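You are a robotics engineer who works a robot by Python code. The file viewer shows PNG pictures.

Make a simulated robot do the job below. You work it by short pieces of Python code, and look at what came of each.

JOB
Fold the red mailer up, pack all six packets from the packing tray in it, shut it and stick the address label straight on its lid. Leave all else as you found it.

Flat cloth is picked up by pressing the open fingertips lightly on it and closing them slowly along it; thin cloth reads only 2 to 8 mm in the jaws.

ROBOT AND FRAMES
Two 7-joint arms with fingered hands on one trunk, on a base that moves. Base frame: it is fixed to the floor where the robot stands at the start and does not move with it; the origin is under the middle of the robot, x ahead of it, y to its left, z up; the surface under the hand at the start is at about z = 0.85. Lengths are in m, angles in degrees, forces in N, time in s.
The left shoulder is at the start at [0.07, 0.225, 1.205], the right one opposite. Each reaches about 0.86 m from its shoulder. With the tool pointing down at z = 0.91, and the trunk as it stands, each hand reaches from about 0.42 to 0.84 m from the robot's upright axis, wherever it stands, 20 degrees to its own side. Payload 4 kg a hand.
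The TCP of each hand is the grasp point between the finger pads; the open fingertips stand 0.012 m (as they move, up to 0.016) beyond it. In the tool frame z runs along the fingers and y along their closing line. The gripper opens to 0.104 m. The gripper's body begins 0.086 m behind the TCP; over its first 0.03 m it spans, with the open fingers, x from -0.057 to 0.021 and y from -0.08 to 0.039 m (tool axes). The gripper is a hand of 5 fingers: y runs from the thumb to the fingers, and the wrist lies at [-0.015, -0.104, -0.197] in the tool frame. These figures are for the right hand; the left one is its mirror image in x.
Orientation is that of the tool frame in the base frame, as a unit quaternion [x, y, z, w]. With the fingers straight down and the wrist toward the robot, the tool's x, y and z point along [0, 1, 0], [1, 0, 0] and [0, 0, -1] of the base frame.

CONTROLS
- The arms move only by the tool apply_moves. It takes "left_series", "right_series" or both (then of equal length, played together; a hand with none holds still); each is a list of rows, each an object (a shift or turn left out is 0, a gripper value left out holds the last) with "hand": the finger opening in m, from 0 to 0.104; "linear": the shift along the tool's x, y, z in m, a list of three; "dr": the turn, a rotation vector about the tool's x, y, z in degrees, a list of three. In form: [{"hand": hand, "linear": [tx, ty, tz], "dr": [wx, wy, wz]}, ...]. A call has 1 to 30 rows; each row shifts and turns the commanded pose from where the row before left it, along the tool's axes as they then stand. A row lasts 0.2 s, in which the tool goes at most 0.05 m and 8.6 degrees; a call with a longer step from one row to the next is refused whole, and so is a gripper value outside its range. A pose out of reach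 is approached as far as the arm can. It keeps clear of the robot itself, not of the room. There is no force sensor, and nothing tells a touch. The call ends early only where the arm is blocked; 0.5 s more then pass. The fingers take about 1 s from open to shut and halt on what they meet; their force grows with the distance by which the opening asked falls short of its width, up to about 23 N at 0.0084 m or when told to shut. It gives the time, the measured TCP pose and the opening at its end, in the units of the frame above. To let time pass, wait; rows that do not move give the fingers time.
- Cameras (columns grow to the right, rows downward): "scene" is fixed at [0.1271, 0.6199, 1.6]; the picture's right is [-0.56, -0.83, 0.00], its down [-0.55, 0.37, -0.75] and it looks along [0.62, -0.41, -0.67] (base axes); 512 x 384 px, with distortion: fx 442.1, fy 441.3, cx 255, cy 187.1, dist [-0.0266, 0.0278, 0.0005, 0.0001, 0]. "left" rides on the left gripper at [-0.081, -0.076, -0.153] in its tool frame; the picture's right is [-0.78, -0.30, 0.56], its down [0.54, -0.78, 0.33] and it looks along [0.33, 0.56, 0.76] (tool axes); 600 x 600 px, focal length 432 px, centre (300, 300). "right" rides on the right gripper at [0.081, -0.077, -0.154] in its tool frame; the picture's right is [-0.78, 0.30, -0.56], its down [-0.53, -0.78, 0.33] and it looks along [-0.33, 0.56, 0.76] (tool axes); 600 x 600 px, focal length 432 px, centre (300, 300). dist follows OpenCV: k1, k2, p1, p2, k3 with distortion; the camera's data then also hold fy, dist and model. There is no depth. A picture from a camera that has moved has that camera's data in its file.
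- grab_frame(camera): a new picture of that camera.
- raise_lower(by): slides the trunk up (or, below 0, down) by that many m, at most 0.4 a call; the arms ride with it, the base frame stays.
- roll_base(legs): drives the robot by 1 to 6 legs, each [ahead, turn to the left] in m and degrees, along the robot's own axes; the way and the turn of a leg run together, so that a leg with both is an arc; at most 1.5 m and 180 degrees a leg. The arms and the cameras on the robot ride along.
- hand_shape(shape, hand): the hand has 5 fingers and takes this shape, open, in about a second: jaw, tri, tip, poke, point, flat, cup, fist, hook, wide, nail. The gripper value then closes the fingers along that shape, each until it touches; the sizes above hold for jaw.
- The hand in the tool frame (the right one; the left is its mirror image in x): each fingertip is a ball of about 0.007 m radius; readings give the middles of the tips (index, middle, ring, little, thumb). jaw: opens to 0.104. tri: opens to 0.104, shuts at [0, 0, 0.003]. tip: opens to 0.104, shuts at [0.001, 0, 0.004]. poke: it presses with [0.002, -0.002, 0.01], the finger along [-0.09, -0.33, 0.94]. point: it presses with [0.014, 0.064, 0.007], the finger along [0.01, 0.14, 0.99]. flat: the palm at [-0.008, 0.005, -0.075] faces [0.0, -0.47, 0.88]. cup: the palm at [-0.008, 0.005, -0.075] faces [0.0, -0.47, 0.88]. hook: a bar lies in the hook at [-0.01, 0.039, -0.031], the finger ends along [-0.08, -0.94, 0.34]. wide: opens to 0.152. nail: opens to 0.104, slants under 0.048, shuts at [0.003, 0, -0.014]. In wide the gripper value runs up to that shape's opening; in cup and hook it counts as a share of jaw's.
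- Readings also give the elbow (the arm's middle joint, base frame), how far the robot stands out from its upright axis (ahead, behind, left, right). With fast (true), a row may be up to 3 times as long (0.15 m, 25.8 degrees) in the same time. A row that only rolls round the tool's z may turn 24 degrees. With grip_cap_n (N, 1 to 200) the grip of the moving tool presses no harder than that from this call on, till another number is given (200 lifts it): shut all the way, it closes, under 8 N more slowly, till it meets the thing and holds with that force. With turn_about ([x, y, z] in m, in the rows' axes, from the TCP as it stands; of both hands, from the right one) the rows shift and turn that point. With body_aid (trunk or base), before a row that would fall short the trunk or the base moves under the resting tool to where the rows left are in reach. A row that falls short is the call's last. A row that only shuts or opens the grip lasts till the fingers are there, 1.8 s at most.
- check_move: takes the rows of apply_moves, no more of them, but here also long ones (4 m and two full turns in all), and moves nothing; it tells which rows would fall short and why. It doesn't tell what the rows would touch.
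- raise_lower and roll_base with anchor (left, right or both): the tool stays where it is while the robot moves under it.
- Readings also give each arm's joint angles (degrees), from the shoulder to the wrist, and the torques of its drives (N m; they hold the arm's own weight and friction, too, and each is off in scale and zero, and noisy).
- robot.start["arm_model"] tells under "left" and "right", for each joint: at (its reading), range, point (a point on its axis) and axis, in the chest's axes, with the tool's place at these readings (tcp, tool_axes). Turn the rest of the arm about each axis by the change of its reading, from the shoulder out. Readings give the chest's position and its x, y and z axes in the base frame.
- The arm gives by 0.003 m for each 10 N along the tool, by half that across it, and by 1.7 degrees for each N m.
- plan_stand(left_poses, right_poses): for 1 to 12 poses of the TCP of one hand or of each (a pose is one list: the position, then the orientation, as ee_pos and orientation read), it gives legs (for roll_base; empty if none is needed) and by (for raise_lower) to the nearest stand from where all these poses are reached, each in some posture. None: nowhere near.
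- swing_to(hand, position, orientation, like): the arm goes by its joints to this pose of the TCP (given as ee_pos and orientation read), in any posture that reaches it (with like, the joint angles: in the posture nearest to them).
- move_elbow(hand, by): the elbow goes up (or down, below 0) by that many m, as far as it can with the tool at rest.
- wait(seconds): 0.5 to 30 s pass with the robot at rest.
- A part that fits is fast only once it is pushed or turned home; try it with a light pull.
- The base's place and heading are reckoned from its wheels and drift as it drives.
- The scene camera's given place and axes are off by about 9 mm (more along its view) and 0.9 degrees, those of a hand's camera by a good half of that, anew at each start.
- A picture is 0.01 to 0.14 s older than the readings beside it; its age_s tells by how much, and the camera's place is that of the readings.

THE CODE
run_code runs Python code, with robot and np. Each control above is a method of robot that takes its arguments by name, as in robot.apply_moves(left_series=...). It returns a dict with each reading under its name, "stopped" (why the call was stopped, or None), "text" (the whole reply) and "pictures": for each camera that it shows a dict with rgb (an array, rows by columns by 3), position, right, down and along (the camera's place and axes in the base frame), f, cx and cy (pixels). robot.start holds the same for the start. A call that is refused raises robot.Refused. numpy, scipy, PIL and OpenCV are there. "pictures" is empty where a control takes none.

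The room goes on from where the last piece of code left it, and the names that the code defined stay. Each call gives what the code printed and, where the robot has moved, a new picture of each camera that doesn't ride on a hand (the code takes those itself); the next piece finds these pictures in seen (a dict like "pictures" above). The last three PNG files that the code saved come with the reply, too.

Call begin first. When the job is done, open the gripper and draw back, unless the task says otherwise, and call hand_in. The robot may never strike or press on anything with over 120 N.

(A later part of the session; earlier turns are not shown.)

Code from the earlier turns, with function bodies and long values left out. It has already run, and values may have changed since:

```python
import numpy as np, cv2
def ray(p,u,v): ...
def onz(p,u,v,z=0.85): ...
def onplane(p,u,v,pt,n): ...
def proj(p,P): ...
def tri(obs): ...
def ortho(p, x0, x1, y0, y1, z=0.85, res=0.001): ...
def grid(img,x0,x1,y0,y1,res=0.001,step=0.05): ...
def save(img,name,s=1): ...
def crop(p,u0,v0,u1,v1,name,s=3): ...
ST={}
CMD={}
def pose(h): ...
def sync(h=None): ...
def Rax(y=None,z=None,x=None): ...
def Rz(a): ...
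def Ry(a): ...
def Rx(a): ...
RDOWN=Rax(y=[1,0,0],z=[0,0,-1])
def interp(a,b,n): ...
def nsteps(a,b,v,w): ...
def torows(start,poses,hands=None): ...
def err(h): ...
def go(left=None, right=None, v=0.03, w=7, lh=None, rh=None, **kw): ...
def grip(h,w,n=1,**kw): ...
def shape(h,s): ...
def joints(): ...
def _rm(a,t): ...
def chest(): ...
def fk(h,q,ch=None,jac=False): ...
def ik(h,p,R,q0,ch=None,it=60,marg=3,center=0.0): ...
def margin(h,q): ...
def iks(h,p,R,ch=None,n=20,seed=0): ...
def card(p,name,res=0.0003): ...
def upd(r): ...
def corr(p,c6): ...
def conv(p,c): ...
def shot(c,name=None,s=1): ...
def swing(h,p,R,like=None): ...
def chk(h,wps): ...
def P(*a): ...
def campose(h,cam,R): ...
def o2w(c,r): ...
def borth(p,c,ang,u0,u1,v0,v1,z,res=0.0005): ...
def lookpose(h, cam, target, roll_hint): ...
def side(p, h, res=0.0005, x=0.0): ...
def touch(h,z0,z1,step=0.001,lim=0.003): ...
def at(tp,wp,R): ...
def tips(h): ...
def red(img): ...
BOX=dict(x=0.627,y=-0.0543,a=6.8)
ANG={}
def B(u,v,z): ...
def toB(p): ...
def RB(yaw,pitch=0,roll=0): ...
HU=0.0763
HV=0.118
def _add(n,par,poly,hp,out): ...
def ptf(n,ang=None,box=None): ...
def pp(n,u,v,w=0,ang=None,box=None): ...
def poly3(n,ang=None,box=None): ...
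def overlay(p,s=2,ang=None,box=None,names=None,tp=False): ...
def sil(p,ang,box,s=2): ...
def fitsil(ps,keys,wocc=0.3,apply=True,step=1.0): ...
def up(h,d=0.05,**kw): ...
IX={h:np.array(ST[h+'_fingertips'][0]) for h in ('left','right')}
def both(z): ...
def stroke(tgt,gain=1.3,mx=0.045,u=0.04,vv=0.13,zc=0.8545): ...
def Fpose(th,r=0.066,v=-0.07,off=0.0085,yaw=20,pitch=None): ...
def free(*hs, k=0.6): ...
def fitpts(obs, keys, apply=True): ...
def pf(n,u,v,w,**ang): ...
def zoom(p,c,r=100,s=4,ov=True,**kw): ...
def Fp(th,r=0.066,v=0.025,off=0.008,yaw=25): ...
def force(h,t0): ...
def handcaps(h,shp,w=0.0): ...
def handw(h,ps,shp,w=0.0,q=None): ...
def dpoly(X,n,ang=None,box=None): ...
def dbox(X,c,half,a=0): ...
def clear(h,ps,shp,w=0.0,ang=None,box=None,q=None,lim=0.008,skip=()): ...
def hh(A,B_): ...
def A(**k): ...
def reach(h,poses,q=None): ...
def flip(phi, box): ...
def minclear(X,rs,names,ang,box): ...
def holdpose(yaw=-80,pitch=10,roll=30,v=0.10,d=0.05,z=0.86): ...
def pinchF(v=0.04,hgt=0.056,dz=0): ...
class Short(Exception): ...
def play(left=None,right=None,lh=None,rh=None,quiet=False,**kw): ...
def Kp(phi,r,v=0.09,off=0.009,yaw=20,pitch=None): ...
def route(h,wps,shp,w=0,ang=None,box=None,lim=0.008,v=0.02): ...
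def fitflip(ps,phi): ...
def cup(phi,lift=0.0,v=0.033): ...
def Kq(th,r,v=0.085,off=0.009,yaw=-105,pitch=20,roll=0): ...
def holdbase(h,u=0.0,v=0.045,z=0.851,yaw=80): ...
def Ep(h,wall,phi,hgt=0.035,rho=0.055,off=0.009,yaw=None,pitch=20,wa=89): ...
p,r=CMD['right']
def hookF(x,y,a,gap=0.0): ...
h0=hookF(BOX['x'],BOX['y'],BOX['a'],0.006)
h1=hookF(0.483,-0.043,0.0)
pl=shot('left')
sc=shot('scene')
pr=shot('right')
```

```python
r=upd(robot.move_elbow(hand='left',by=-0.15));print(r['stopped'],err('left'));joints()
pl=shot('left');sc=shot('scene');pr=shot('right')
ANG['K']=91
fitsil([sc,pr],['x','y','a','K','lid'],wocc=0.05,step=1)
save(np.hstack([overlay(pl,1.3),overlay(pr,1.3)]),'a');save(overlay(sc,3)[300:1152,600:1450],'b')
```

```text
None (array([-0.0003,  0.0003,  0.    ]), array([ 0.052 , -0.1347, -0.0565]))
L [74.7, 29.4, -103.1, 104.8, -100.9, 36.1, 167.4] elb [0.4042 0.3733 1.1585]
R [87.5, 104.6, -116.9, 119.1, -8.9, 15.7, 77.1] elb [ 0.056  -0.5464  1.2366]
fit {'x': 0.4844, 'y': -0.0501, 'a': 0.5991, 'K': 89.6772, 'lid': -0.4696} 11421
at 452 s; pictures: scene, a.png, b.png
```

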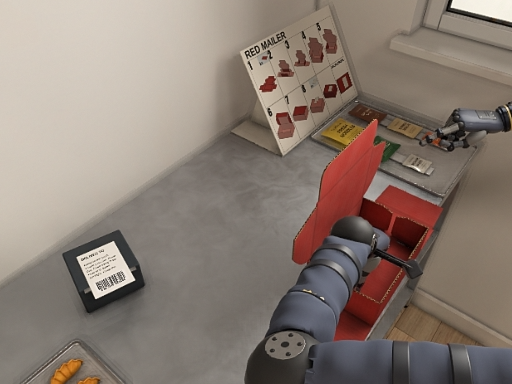

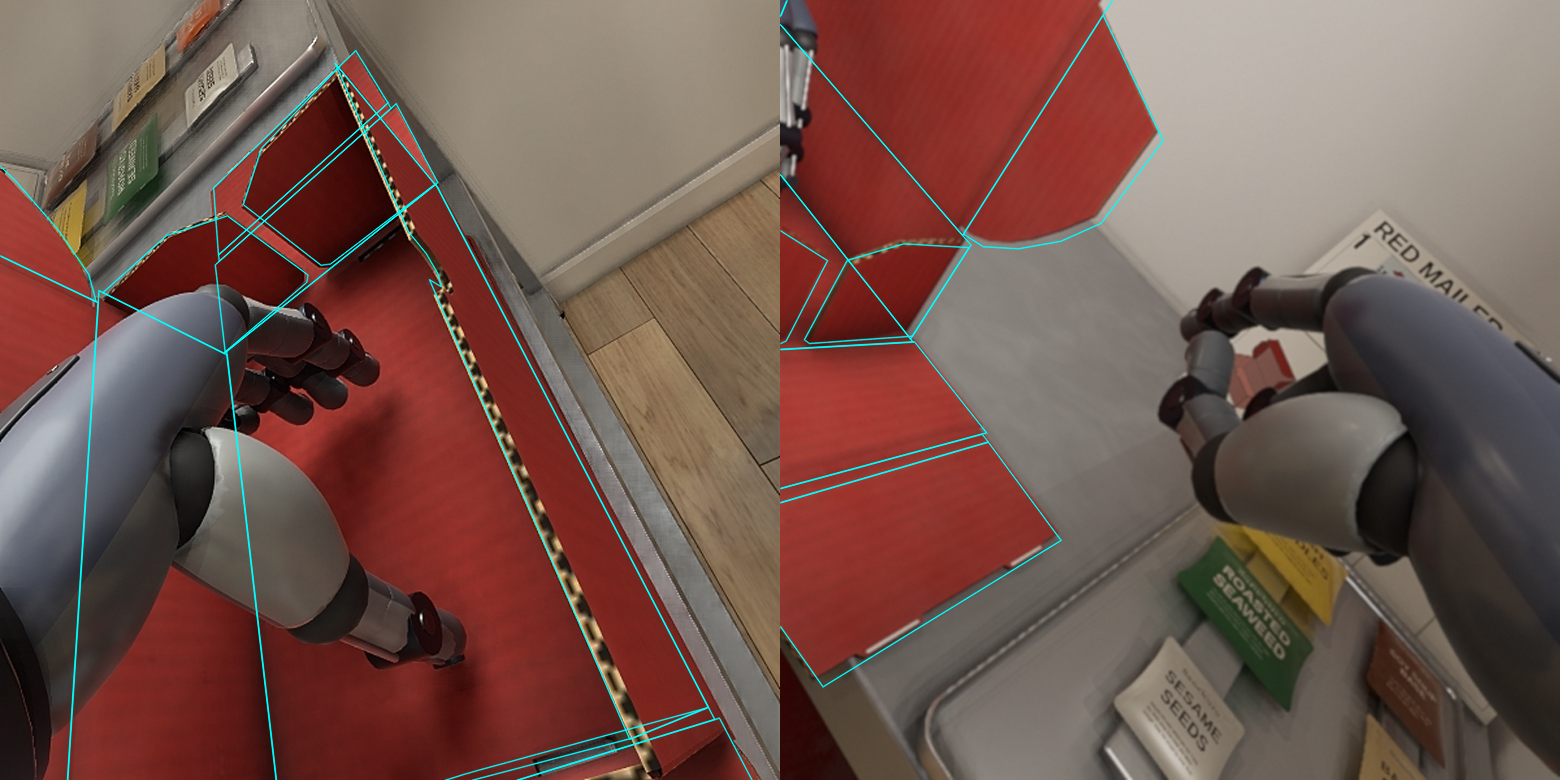

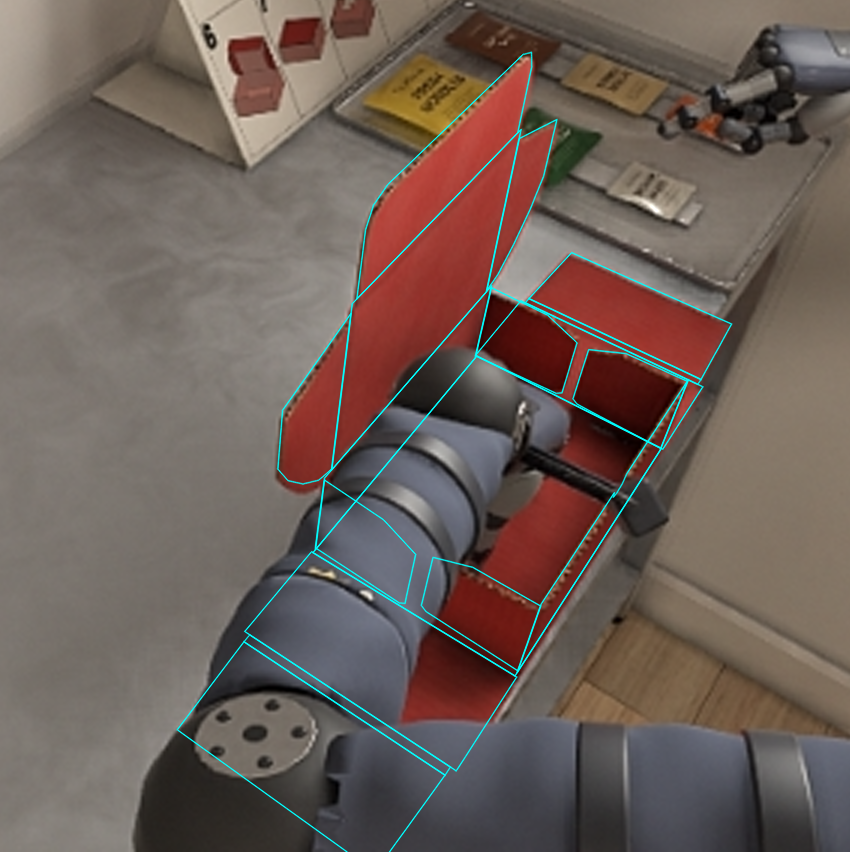

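```python
k=1.3
fitpts([(pr,'Ir',0.0703,-0.2785,276/k,535/k),(pr,'Sr',0.0775,-0.197,201/k,430/k),(pr,'Ir',-0.0703,-0.2785,35/k,680/k),(sc,'Il',0.0703,0.2785,(175+600)/3-0.33,(735+300)/3-0.33),(sc,'Sl',0.0775,0.197,(243+600)/3-0.33,(637+300)/3-0.33),(sc,'Ir',0.0703,-0.2785,(573+600)/3-0.33,(255+300)/3-0.33)],['x','y','a'])
ANG.update(F=91,K=90)
def Sp(h,al,r=0.066,u=None,off=0.0105,yaw=8,pitch=None):
    s=1 if h=='left' else -1;n='S'+h[0]
    if u is None: u=np.interp(al,[0,15,45,90],[-0.068,-0.064,-0.055,-0.045])
    if pitch is None: pitch=np.interp(al,[0,30,90],[66,60,40])
    return at(IX[h],pf(n,u,s*(HV+r),-off,**{n:al}),RB(-s*np.interp(al,[0,40,90],[yaw,yaw+4,yaw+22]),pitch))
hb=holdbase('left',u=-0.015,v=0.01,yaw=87)
for al in (0,15,30,45,60,75,90): print(al,clear('right',Sp('right',al),'point',0,A(Sr=al),lim=0.006),hh(handw('right',Sp('right',al),'point'),handw('left',hb,'jaw',0.09)))
wr=[(P(0.36,-0.30,0.90),RB(15,50)),Sp('right',0,u=-0.115,off=-0.01,pitch=60),Sp('right',0,u=-0.10,off=0.017),Sp('right',0,off=0.017)]
route('right',wr,'point');print(chk('right',wr+[Sp('right',al) for al in (15,30,60,90)]))
```

```text
fit {'x': 0.483, 'y': -0.0468, 'a': 0.6779} res [-0.1  0.6  0.4 -1.2 -0.1  0.2  0.2 -0.   0.1 -0.3 -0.9 -0.1]
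0 index/Sr:-7 indextip/Sr:-5 index/Pr:3 indextip/Pr:4 indextip~middle:133
15 index/Sr:-10 indextip/Sr:-8 index/Pr:-2 indextip/Pr:0 index/Ir:5 indextip~middle:130
30 index/Sr:-9 indextip/Sr:-7 index/Pr:-6 indextip/Pr:-3 index/Ir:0 indextip/Ir:3 indextip~middle:124
45 index/Pr:-7 index/Sr:-7 index/Ir:-5 indextip/Sr:-5 indextip/Pr:-4 indextip/Ir:1 indextip~middle:114
60 index/Pr:-3 index/Sr:-3 index/Ir:-3 indextip/Pr:-2 indextip/Sr:-2 indextip/Ir:0 indextip~middle:102
75 index/Pr:0 index/Sr:1 index/Ir:1 indextip/Sr:2 indextip/Pr:2 indextip/Ir:3 indextip~middle:88
90 indextip/Sr:2 indextip/Fer:4 index/Pr:4 index/Sr:4 indextip/Pr:5 index/Ir:5 indextip~middle:74
  seg 3 [ 0.379 -0.25   0.776] indextip/Sr:8
  seg 3 [ 0.395 -0.25   0.776] index/Sr:-3 indextip/Sr:-1 index/Pr:5 indextip/Pr:6 indextip/table:7
right every row is in reach
every row is in reach
at 452 s; pictures: scene
```

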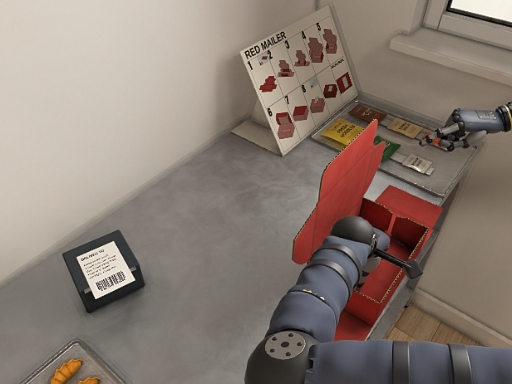

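```python
go(left=holdbase('left',u=-0.015,v=0.005,yaw=87,z=0.872),quiet=True);free('left');t0=ST['left_joint torques']
go(left=holdbase('left',u=-0.015,v=0.005,yaw=87,z=0.851),v=0.005);print(force('left',t0))
go(right=wr[:2],v=0.025);free('right',k=0.8)
go(right=[Sp('right',0,r=0.061,u=-0.10,off=0.017),Sp('right',0,r=0.061,off=0.017)],v=0.012)
go(right=[Sp('right',al,r=0.061,off=o) for al,o in ((7,0.017),(15,0.017),(30,0.016),(45,0.014),(60,0.012))],v=0.007,w=4)
pl=shot('left');sc=shot('scene');pr=shot('right');a_=A(Sr=60)
save(np.hstack([overlay(pl,1.3,a_),overlay(pr,1.3,a_)]),'a');save(overlay(sc,3,a_)[300:1152,600:1450],'b')
```

```text
left at [ 0.4694 -0.0454  0.8621] err mm [ 1.4 -3.4 11.1] deg [ 0.1 -0.5  0.1] w 0.0886
[ 0.0789 -2.1777 17.904 ]
right at [ 0.342  -0.2491  0.8046] err mm [ 0.3  1.9 -1. ] deg [-0.1 -0.2 -0.1] w 0.096
right at [ 0.3929 -0.2461  0.7766] err mm [-1.6 -1.6  1. ] deg [-0.1 -0.1 -0.1] w 0.096
right at [ 0.3991 -0.2334  0.8486] err mm [-1.1  0.  -0.1] deg [ 0.1 -0.  -0.1] w 0.096
at 466 s; pictures: scene, a.png, b.png
```

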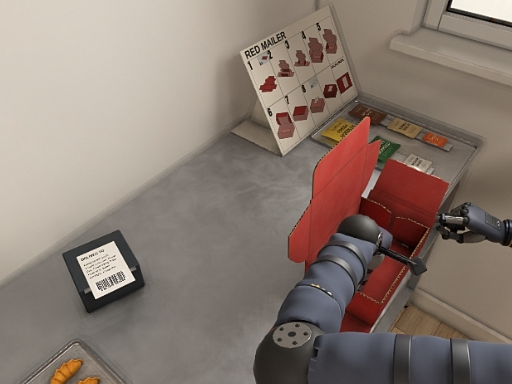

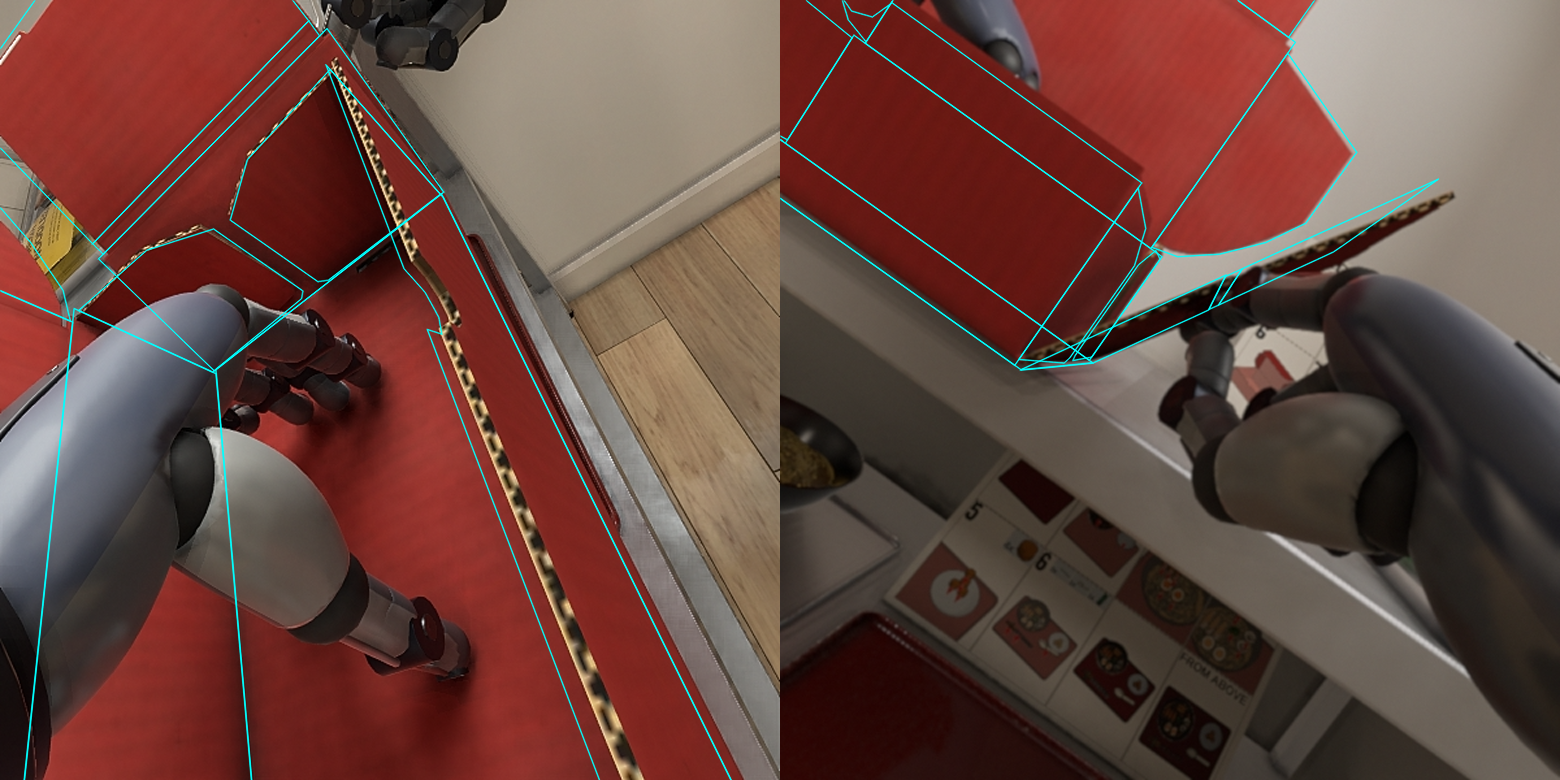

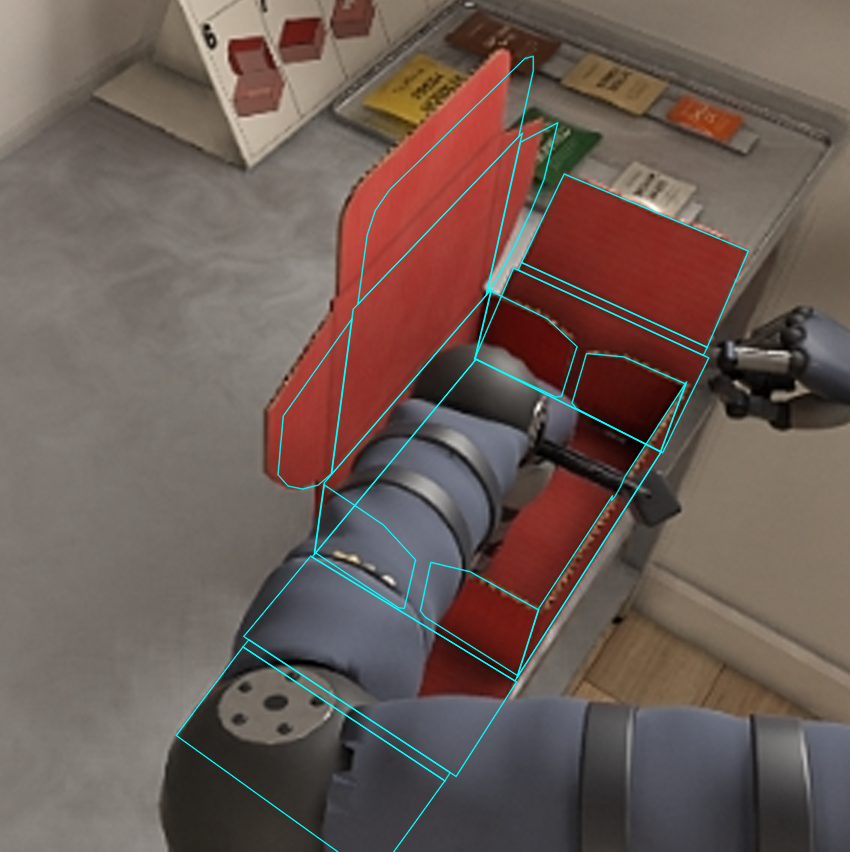

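```python
ANG.update(F=88.5,K=86.5)
go(right=[Sp('right',al,r=0.061,off=o) for al,o in ((70,0.011),(80,0.0095),(91,0.009))],v=0.006,w=4)
pl=shot('left');sc=shot('scene');pr=shot('right');a_=A(Sr=90)
save(np.hstack([overlay(pl,1.3,a_),overlay(pr,1.3,a_)]),'a');save(overlay(sc,4,a_)[600:1200,1300:1900],'b')
```

```text
right at [ 0.4043 -0.213   0.8709] err mm [-1.  -2.9  0.2] deg [ 0.1  0.1 -0.3] w 0.0
at 467 s; pictures: scene, a.png, b.png
```

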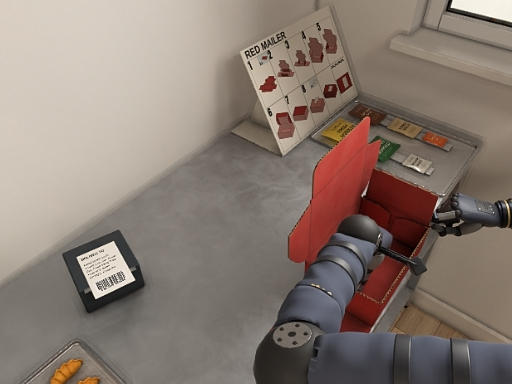

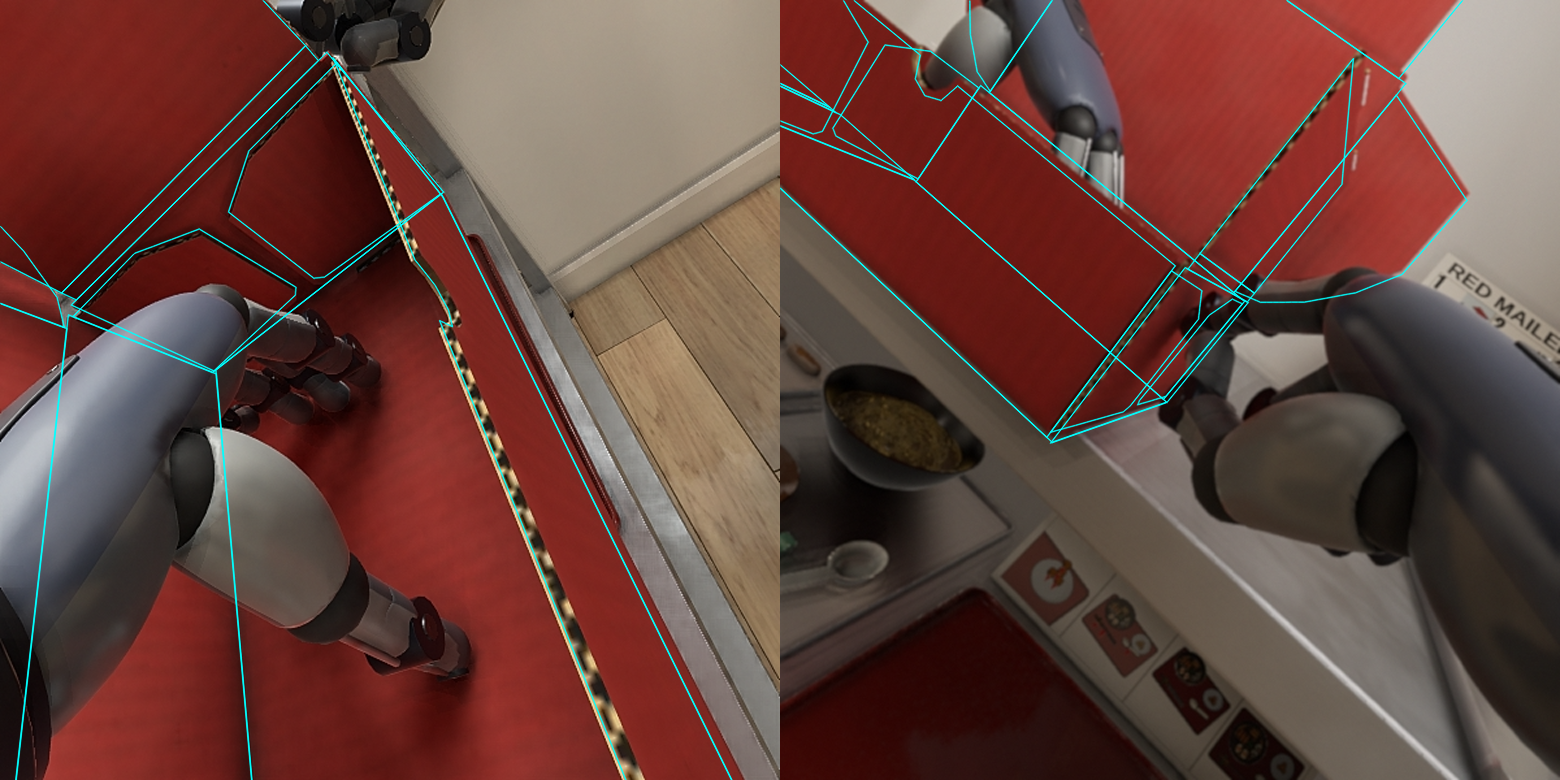

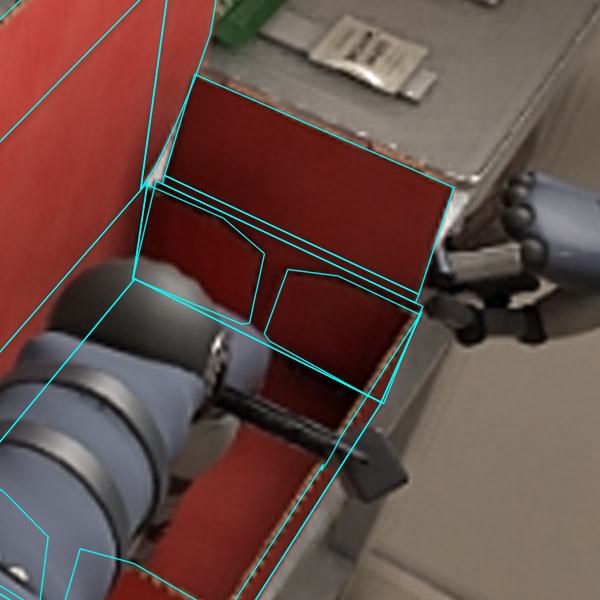

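```python
go(right=[Sp('right',al,r=0.061,off=o) for al,o in ((75,0.011),(60,0.012),(45,0.016))],v=0.008,w=5,quiet=True)
p,r=CMD['right'];go(right=[(p+P(-0.035,-0.03,0.0),r),(P(0.40,-0.36,0.96),RB(40,45))],v=0.02);free('right')
go(left=holdbase('left',u=-0.015,v=0.005,yaw=87,z=0.874),v=0.006,quiet=True);free('left');grip('left',0.06)
go(left=holdbase('left',u=-0.012,v=0.055,yaw=87,z=0.872),quiet=True);free('left')
shape('right','jaw')
ANG['Sr']=55
pl=shot('left');sc=shot('scene');pr=shot('right')
fitsil([sc],['Sr'],wocc=0.05)
save(np.hstack([overlay(pl,1.3),overlay(pr,1.3)]),'a');save(overlay(sc,3)[300:1152,600:1450],'b')
def Rp(h,al,be,r=0.056,ht=None,pitch=45,w=0.104,off=0.0095,toff=0.0095,u=-0.01,yaw=90):
    s=1 if h=='left' else -1;c=h[0];an={'S'+c:al,'P'+c:be/2,'I'+c:be/2}
    f=pf('I'+c,u,s*(0.2035+r),-off,**an)
    if ht is not None:
        t=pf('S'+c,u,s*(HV+ht),-toff,**an);d=toB(f)-toB(t);pitch=np.degrees(np.arctan2(d[2],-s*d[1]));w=np.linalg.norm(d)-0.0145
    R=RB(-s*yaw,pitch)
    return at(P(0,w/2+0.007,0.0035),f,R),w,A(**an),pitch
STEPS=[dict(al=55,be=0,off=0.025),dict(al=55,be=0),dict(al=72,be=8),dict(al=90,be=20),dict(al=90,be=40),dict(al=90,be=60,w=0.098,pitch=43),dict(al=90,be=80,ht=0.045),dict(al=90,be=100,ht=0.043),dict(al=90,be=120,ht=0.04),dict(al=90,be=140,ht=0.036,r=0.054),dict(al=90,be=160,ht=0.032,r=0.052),dict(al=90,be=178,ht=0.03,r=0.05)]
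hb=holdbase('left',u=-0.012,v=0.055,yaw=87,z=0.865)
for st in STEPS:
    ps,w,an,pi=Rp('right',**st);print(st['al'],st['be'],'w %.3f pitch %.0f'%(w,pi),clear('right',ps,'jaw',w,an,lim=0.004),hh(handw('right',ps,'jaw',w),handw('left',hb,'jaw',0.06)),clear('left',hb,'jaw',0.06,an,lim=0.004,skip=('indextip','middletip','ringtip','thumbtip')))
print(chk('right',[Rp('right',**st)[0] for st in STEPS]))
```

```text
right at [ 0.3996 -0.3608  0.96  ] err mm [-0.4 -0.8  0. ] deg [-0.1  0.1 -0.5] w 0.0963
left width 0.0581 None
fit {'Sr': 55.625} 3162
55 0 w 0.104 pitch 45 thumbtip/tray:0 middletip~middle:206 thumb/Fel:4
55 0 w 0.104 pitch 45 middle/Ir:-7 middletip/Ir:-6 indextip/Ir:1 ring/Ir:1 ringtip/Ir:2 littletip/Ir:2 index/Ir:3 middletip~middle:196 thumb/Fel:4
72 8 w 0.104 pitch 45 middletip/Ir:1 indextip/Ir:1 middle/Ir:1 ringtip/Ir:3 middletip~middle:164 thumb/Fel:4
90 20 w 0.104 pitch 45 indextip/Ir:1 middletip/Ir:1 middletip~middle:116 thumb/Fel:4
90 40 w 0.104 pitch 45 middletip/Ir:1 indextip/Ir:1 middletip~middle:95 thumb/Fel:4
90 60 w 0.098 pitch 43 indextip/Ir:1 middletip/Ir:1 middletip~middle:75 thumb/Fel:4
90 80 w 0.074 pitch 41 indextip/Ir:1 middletip/Ir:1 thumbtip/Sr:2 thumbtip/Fer:2 middletip~middle:57 thumb/Fel:4
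90 100 w 0.067 pitch 29 indextip/Ir:1 middletip/Ir:1 thumbtip/Sr:1 thumbtip/Fer:2 ringtip/Ir:4 middletip~middle:45 thumb/Fel:4
90 120 w 0.057 pitch 18 middletip/Ir:1 indextip/Ir:1 thumbtip/Sr:1 thumbtip/Fer:1 ringtip/Ir:3 middle~middle:36 thumb/Fel:4
90 140 w 0.044 pitch 10 middletip/Ir:1 indextip/Ir:1 thumbtip/Sr:1 thumbtip/Fer:1 ringtip/Ir:3 middle~middle:36 thumb/Fel:4
90 160 w 0.028 pitch 3 thumbtip/Sr:1 indextip/Ir:1 middletip/Ir:1 thumbtip/Fer:1 ringtip/Ir:2 middle~middle:42 thumb/Fel:4
90 178 w 0.013 pitch -1 thumbtip/Sr:1 thumbtip/Fer:1 indextip/Ir:1 middletip/Ir:1 ringtip/Ir:1 thumb/Sr:3 thumb/Fer:4 middle~middle:51 thumb/Fel:4
every row is in reach
at 479 s; pictures: scene, a.png, b.png
```

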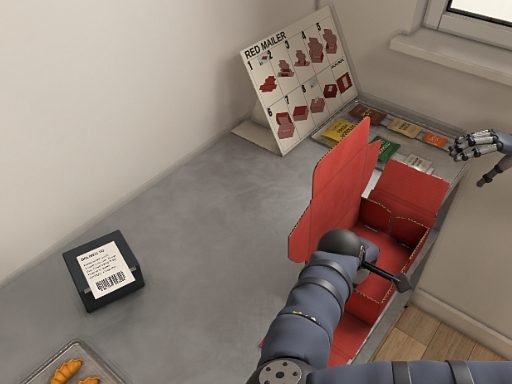

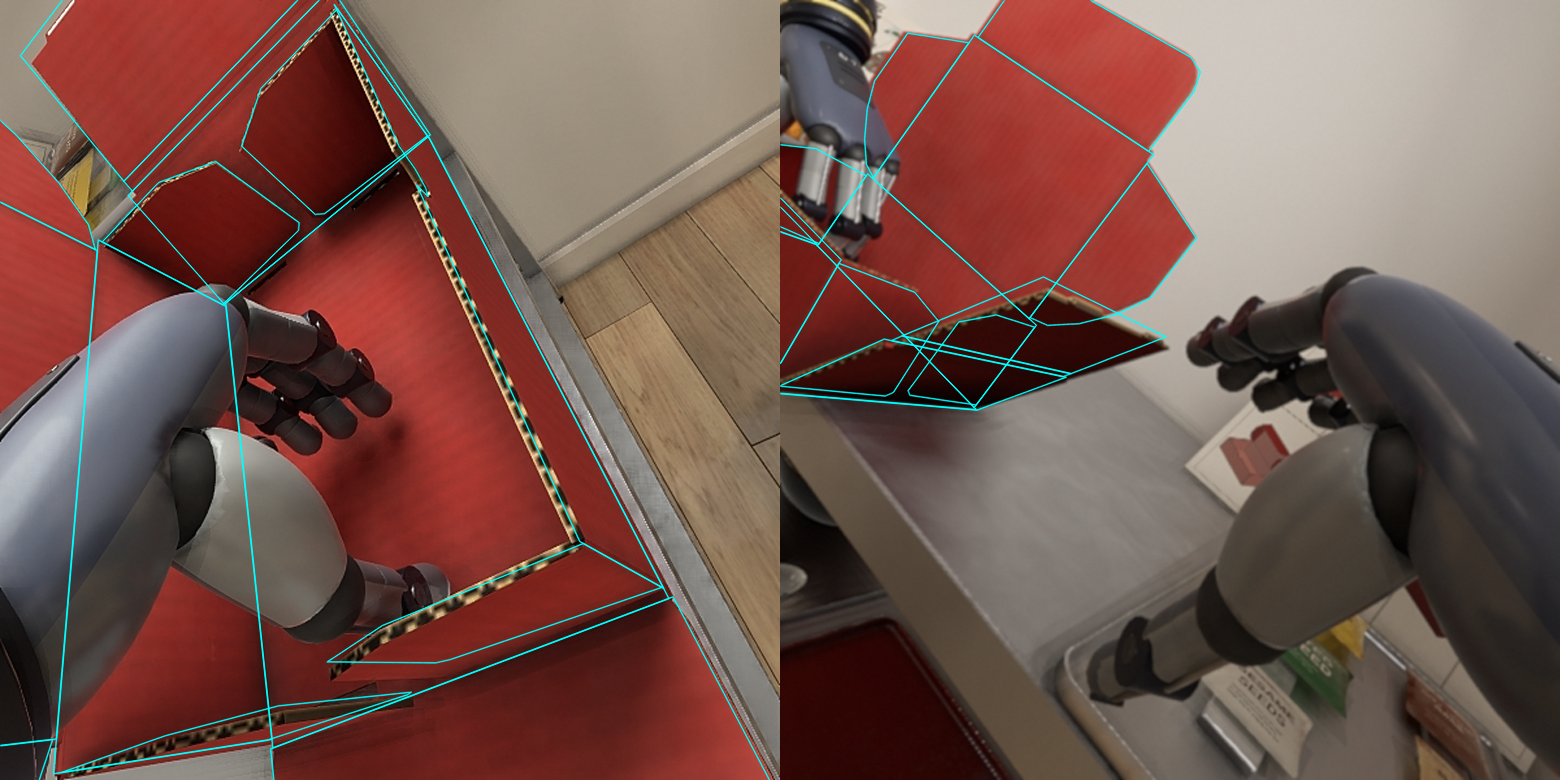

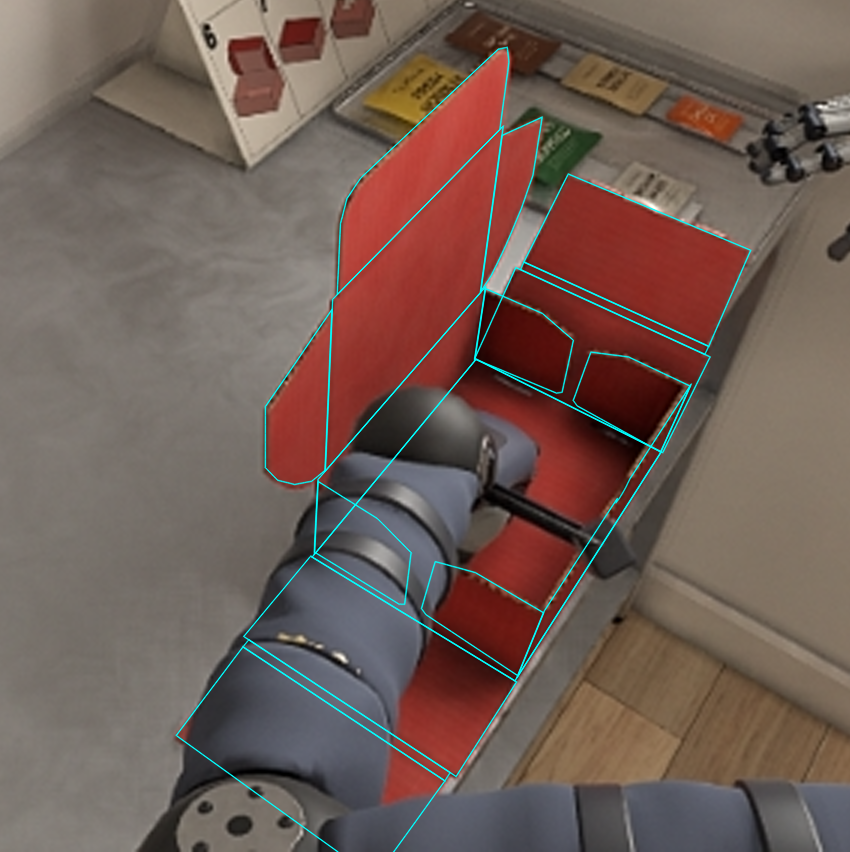

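```python
t0=ST['left_joint torques'];go(left=holdbase('left',u=-0.012,v=0.053,yaw=87,z=0.852),v=0.005);print(force('left',t0))
STEPS[0]=dict(al=53,be=0,off=0.032,w=0.06,pitch=52);STEPS[1]=dict(al=55,be=0,w=0.06,pitch=52,off=0.013);STEPS[2]=dict(al=72,be=8,w=0.08,pitch=48)
def runsteps(h,sts,v=0.006,w_=4,w0=None,**kw):
    cur=CMD[h];wc=GW[h] if w0 is None else w0;poses=[];ws=[];lastw=wc
    for st in sts:
        ps,w,an,pi=Rp(h,**st);n=nsteps(cur,ps,v,w_)
        if abs(w-wc)>0.001: n=max(1,min(n,int(abs(w-wc)/0.0031))) if nsteps(cur,ps,0.02,8)<=max(1,int(abs(w-wc)/0.0031)) else n
        poses+=interp(cur,ps,n)
        for x in np.linspace(wc,w,n+1)[1:]:
            if abs(x-lastw)>=0.00305: lastw=x;ws.append(float(np.clip(x,0,0.104)))
            else: ws.append(None)
        cur=ps;wc=w
    GW[h]=lastw
    play(**{h:poses,h[0]+'h':ws},**kw);print(ST[h+'_fingertips']);return an
GW={'left':0.06,'right':0.06}
grip('right',0.06)
ps=Rp('right',**STEPS[0])[0];wp=[(ps[0]+P(0,-0.015,0.05),ps[1]),ps];route('right',wp,'jaw',0.06,A(Sr=53))
go(right=wp,v=0.02);free('right',k=0.8);joints()
an=runsteps('right',STEPS[1:7])
pl=shot('left');sc=shot('scene');pr=shot('right')
save(np.hstack([overlay(pl,1.3,an),overlay(pr,1.3,an)]),'a');save(overlay(sc,4,an)[600:1200,1300:1900],'b')
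```

```text
left at [0.4712 0.004  0.8646] err mm [ 0.8 -2.1 12.6] deg [ 0.7 -0.1  0.2] w 0.0616
[ 0.1167 -0.1184 19.9208]
right width 0.0594 None
right every row is in reach
right at [ 0.4777 -0.3019  0.9176] err mm [ 1.7 -0.8 -0.3] deg [-0.3 -0.1  0.2] w 0.0594
L [73.8, 33.5, -103.0, 105.3, -99.2, 36.1, 163.3] elb [0.3906 0.3937 1.1534]
R [26.0, 59.2, -44.2, 66.7, -22.8, 90.8, 67.2] elb [ 0.2139 -0.5008  1.086 ]
right at [ 0.4734 -0.1462  0.9304] err mm [-0.8 -3.3  2.4] deg [-0.3 -0.1 -0.1] w 0.08
[[0.0059, 0.0447, 0.0055], [-0.0109, 0.0476, 0.0041], [-0.0274, 0.0464, 0.0003], [-0.0428, 0.0439, -0.0129], [-0.0001, -0.0397, 0.0037]]
at 493 s; pictures: scene, a.png, b.png
```

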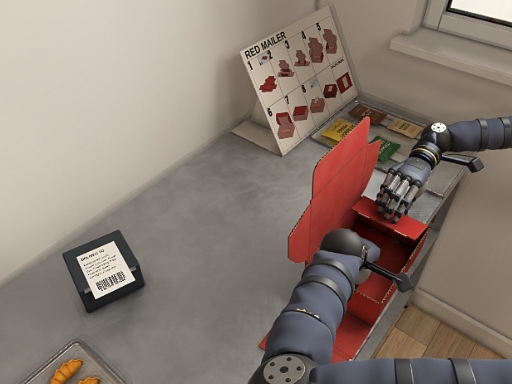

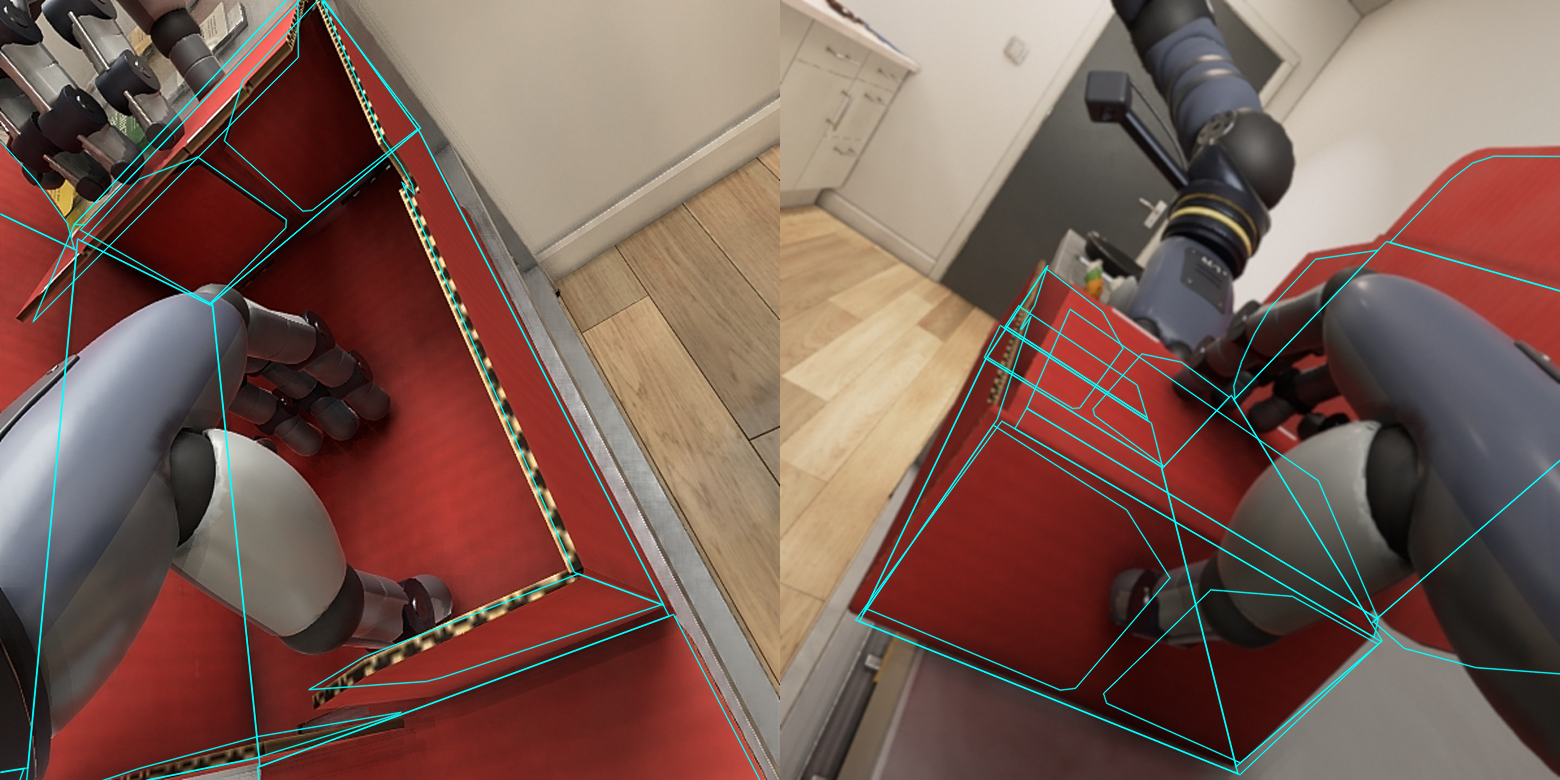

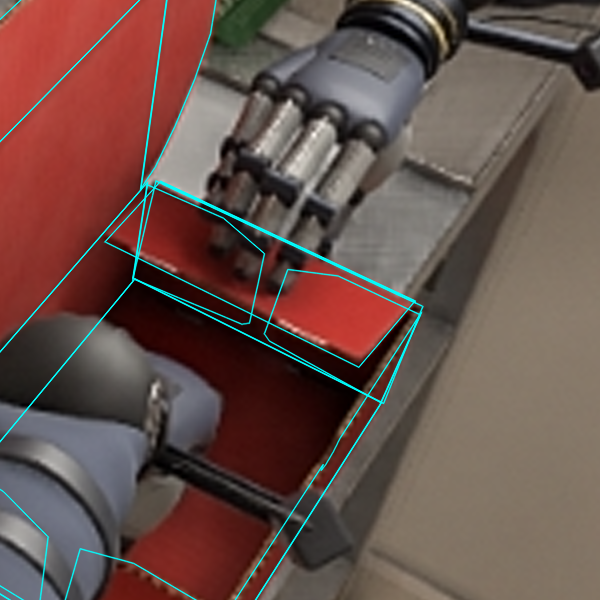

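```python
an=runsteps('right',STEPS[7:10]+[dict(al=90,be=155,ht=0.033,r=0.052)])
pl=shot('left');sc=shot('scene');pr=shot('right');print(err('left'))
save(np.hstack([overlay(pl,1.3,an),overlay(pr,1.3,an)]),'a');save(np.hstack([pl['rgb'][0:300,50:350].repeat(3,0).repeat(3,1)[:900,:900]]),'b')
```

```text
right at [ 0.4724 -0.1512  0.8916] err mm [-1.9  0.   1.7] deg [ 0.1 -0.3 -0.4] w 0.0421
[[0.0061, 0.0292, 0.0034], [-0.0111, 0.0305, 0.0025], [-0.0268, 0.0284, 0.0006], [-0.0431, 0.0271, -0.0123], [-0.0004, -0.0221, 0.0024]]
(array([ 0.0017, -0.0015,  0.0121]), array([ 0.8844, -0.169 ,  0.1853]))
at 496 s; pictures: scene, a.png, b.png
```

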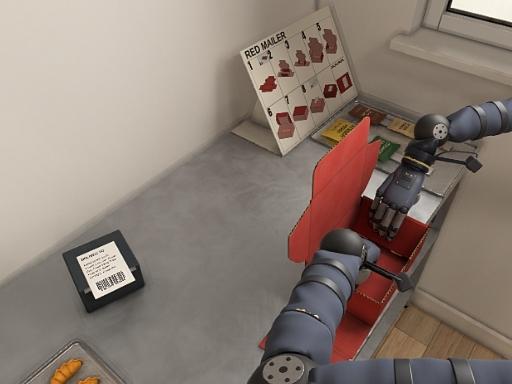

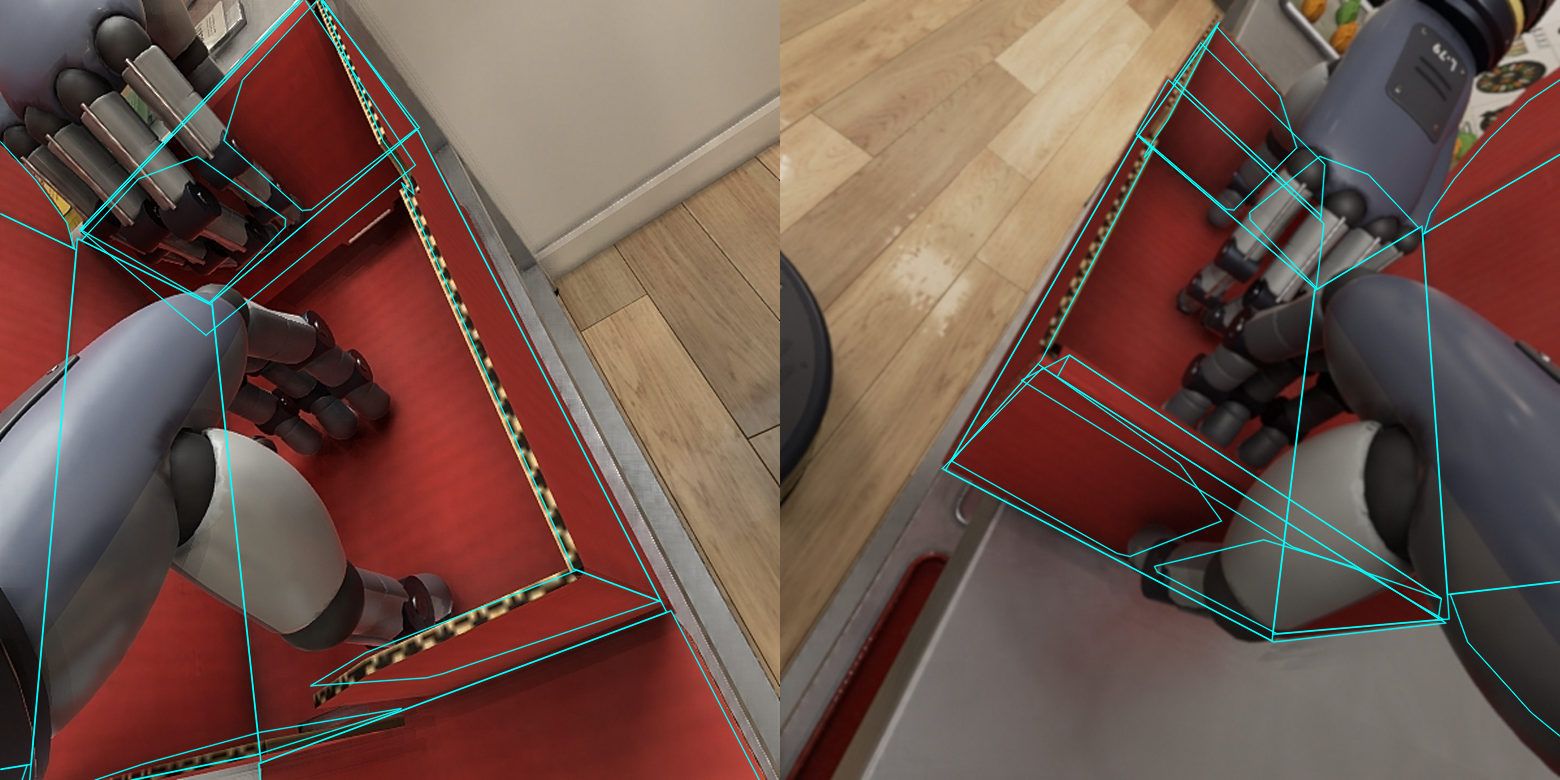

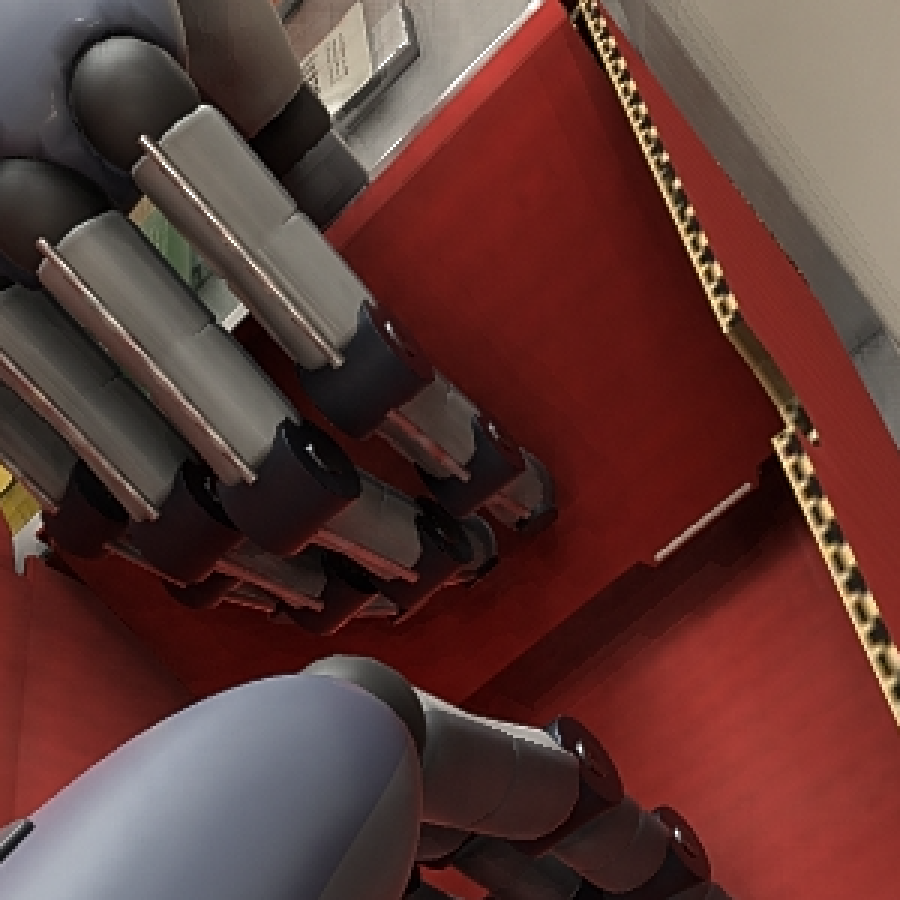

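```python
an=runsteps('right',[dict(al=90,be=167,ht=0.031,r=0.051),dict(al=90,be=178,ht=0.03,r=0.05)])
pl=shot('left');i1=cv2.resize(pl['rgb'][0:300,50:350],None,fx=3,fy=3,interpolation=cv2.INTER_CUBIC)
p,r=CMD['right'];go(right=(B(-0.01,-0.1145,0.8845),RB(90,0)),rh=0.0,v=0.003);grip('right',0.0);print(ST['right_fingertips'],err('right'))
pl=shot('left');pr=shot('right');an=A(Sr=90,Pr=90,Ir=90)
save(np.hstack([i1,cv2.resize(pl['rgb'][0:300,50:350],None,fx=3,fy=3,interpolation=cv2.INTER_CUBIC)]),'a');save(np.hstack([overlay(pl,1.3,an),overlay(pr,1.3,an)]),'b')
```

```text
right at [ 0.4739 -0.1598  0.8854] err mm [-0.5  0.6  1. ] deg [ 0.1  0.2 -0.3] w 0.0323
[[0.0068, 0.0241, 0.0045], [-0.011, 0.0252, 0.0039], [-0.0277, 0.0267, 0.0002], [-0.0427, 0.0232, -0.0122], [0.001, -0.0144, 0.0018]]
right at [ 0.4725 -0.1602  0.8881] err mm [-1.9  1.2  3.6] deg [ 0.1 -0.2  0. ] w 0.0256
right width 0.0243 None
[[0.0065, 0.0209, 0.0037], [-0.0109, 0.0217, 0.004], [-0.0267, 0.0208, -0.0002], [-0.043, 0.0183, -0.0121], [0.0015, -0.0121, 0.0004]] (array([-0.0019,  0.0014,  0.0037]), array([ 0.1911, -0.2617,  0.1481]))
at 498 s; pictures: scene, a.png, b.png
```

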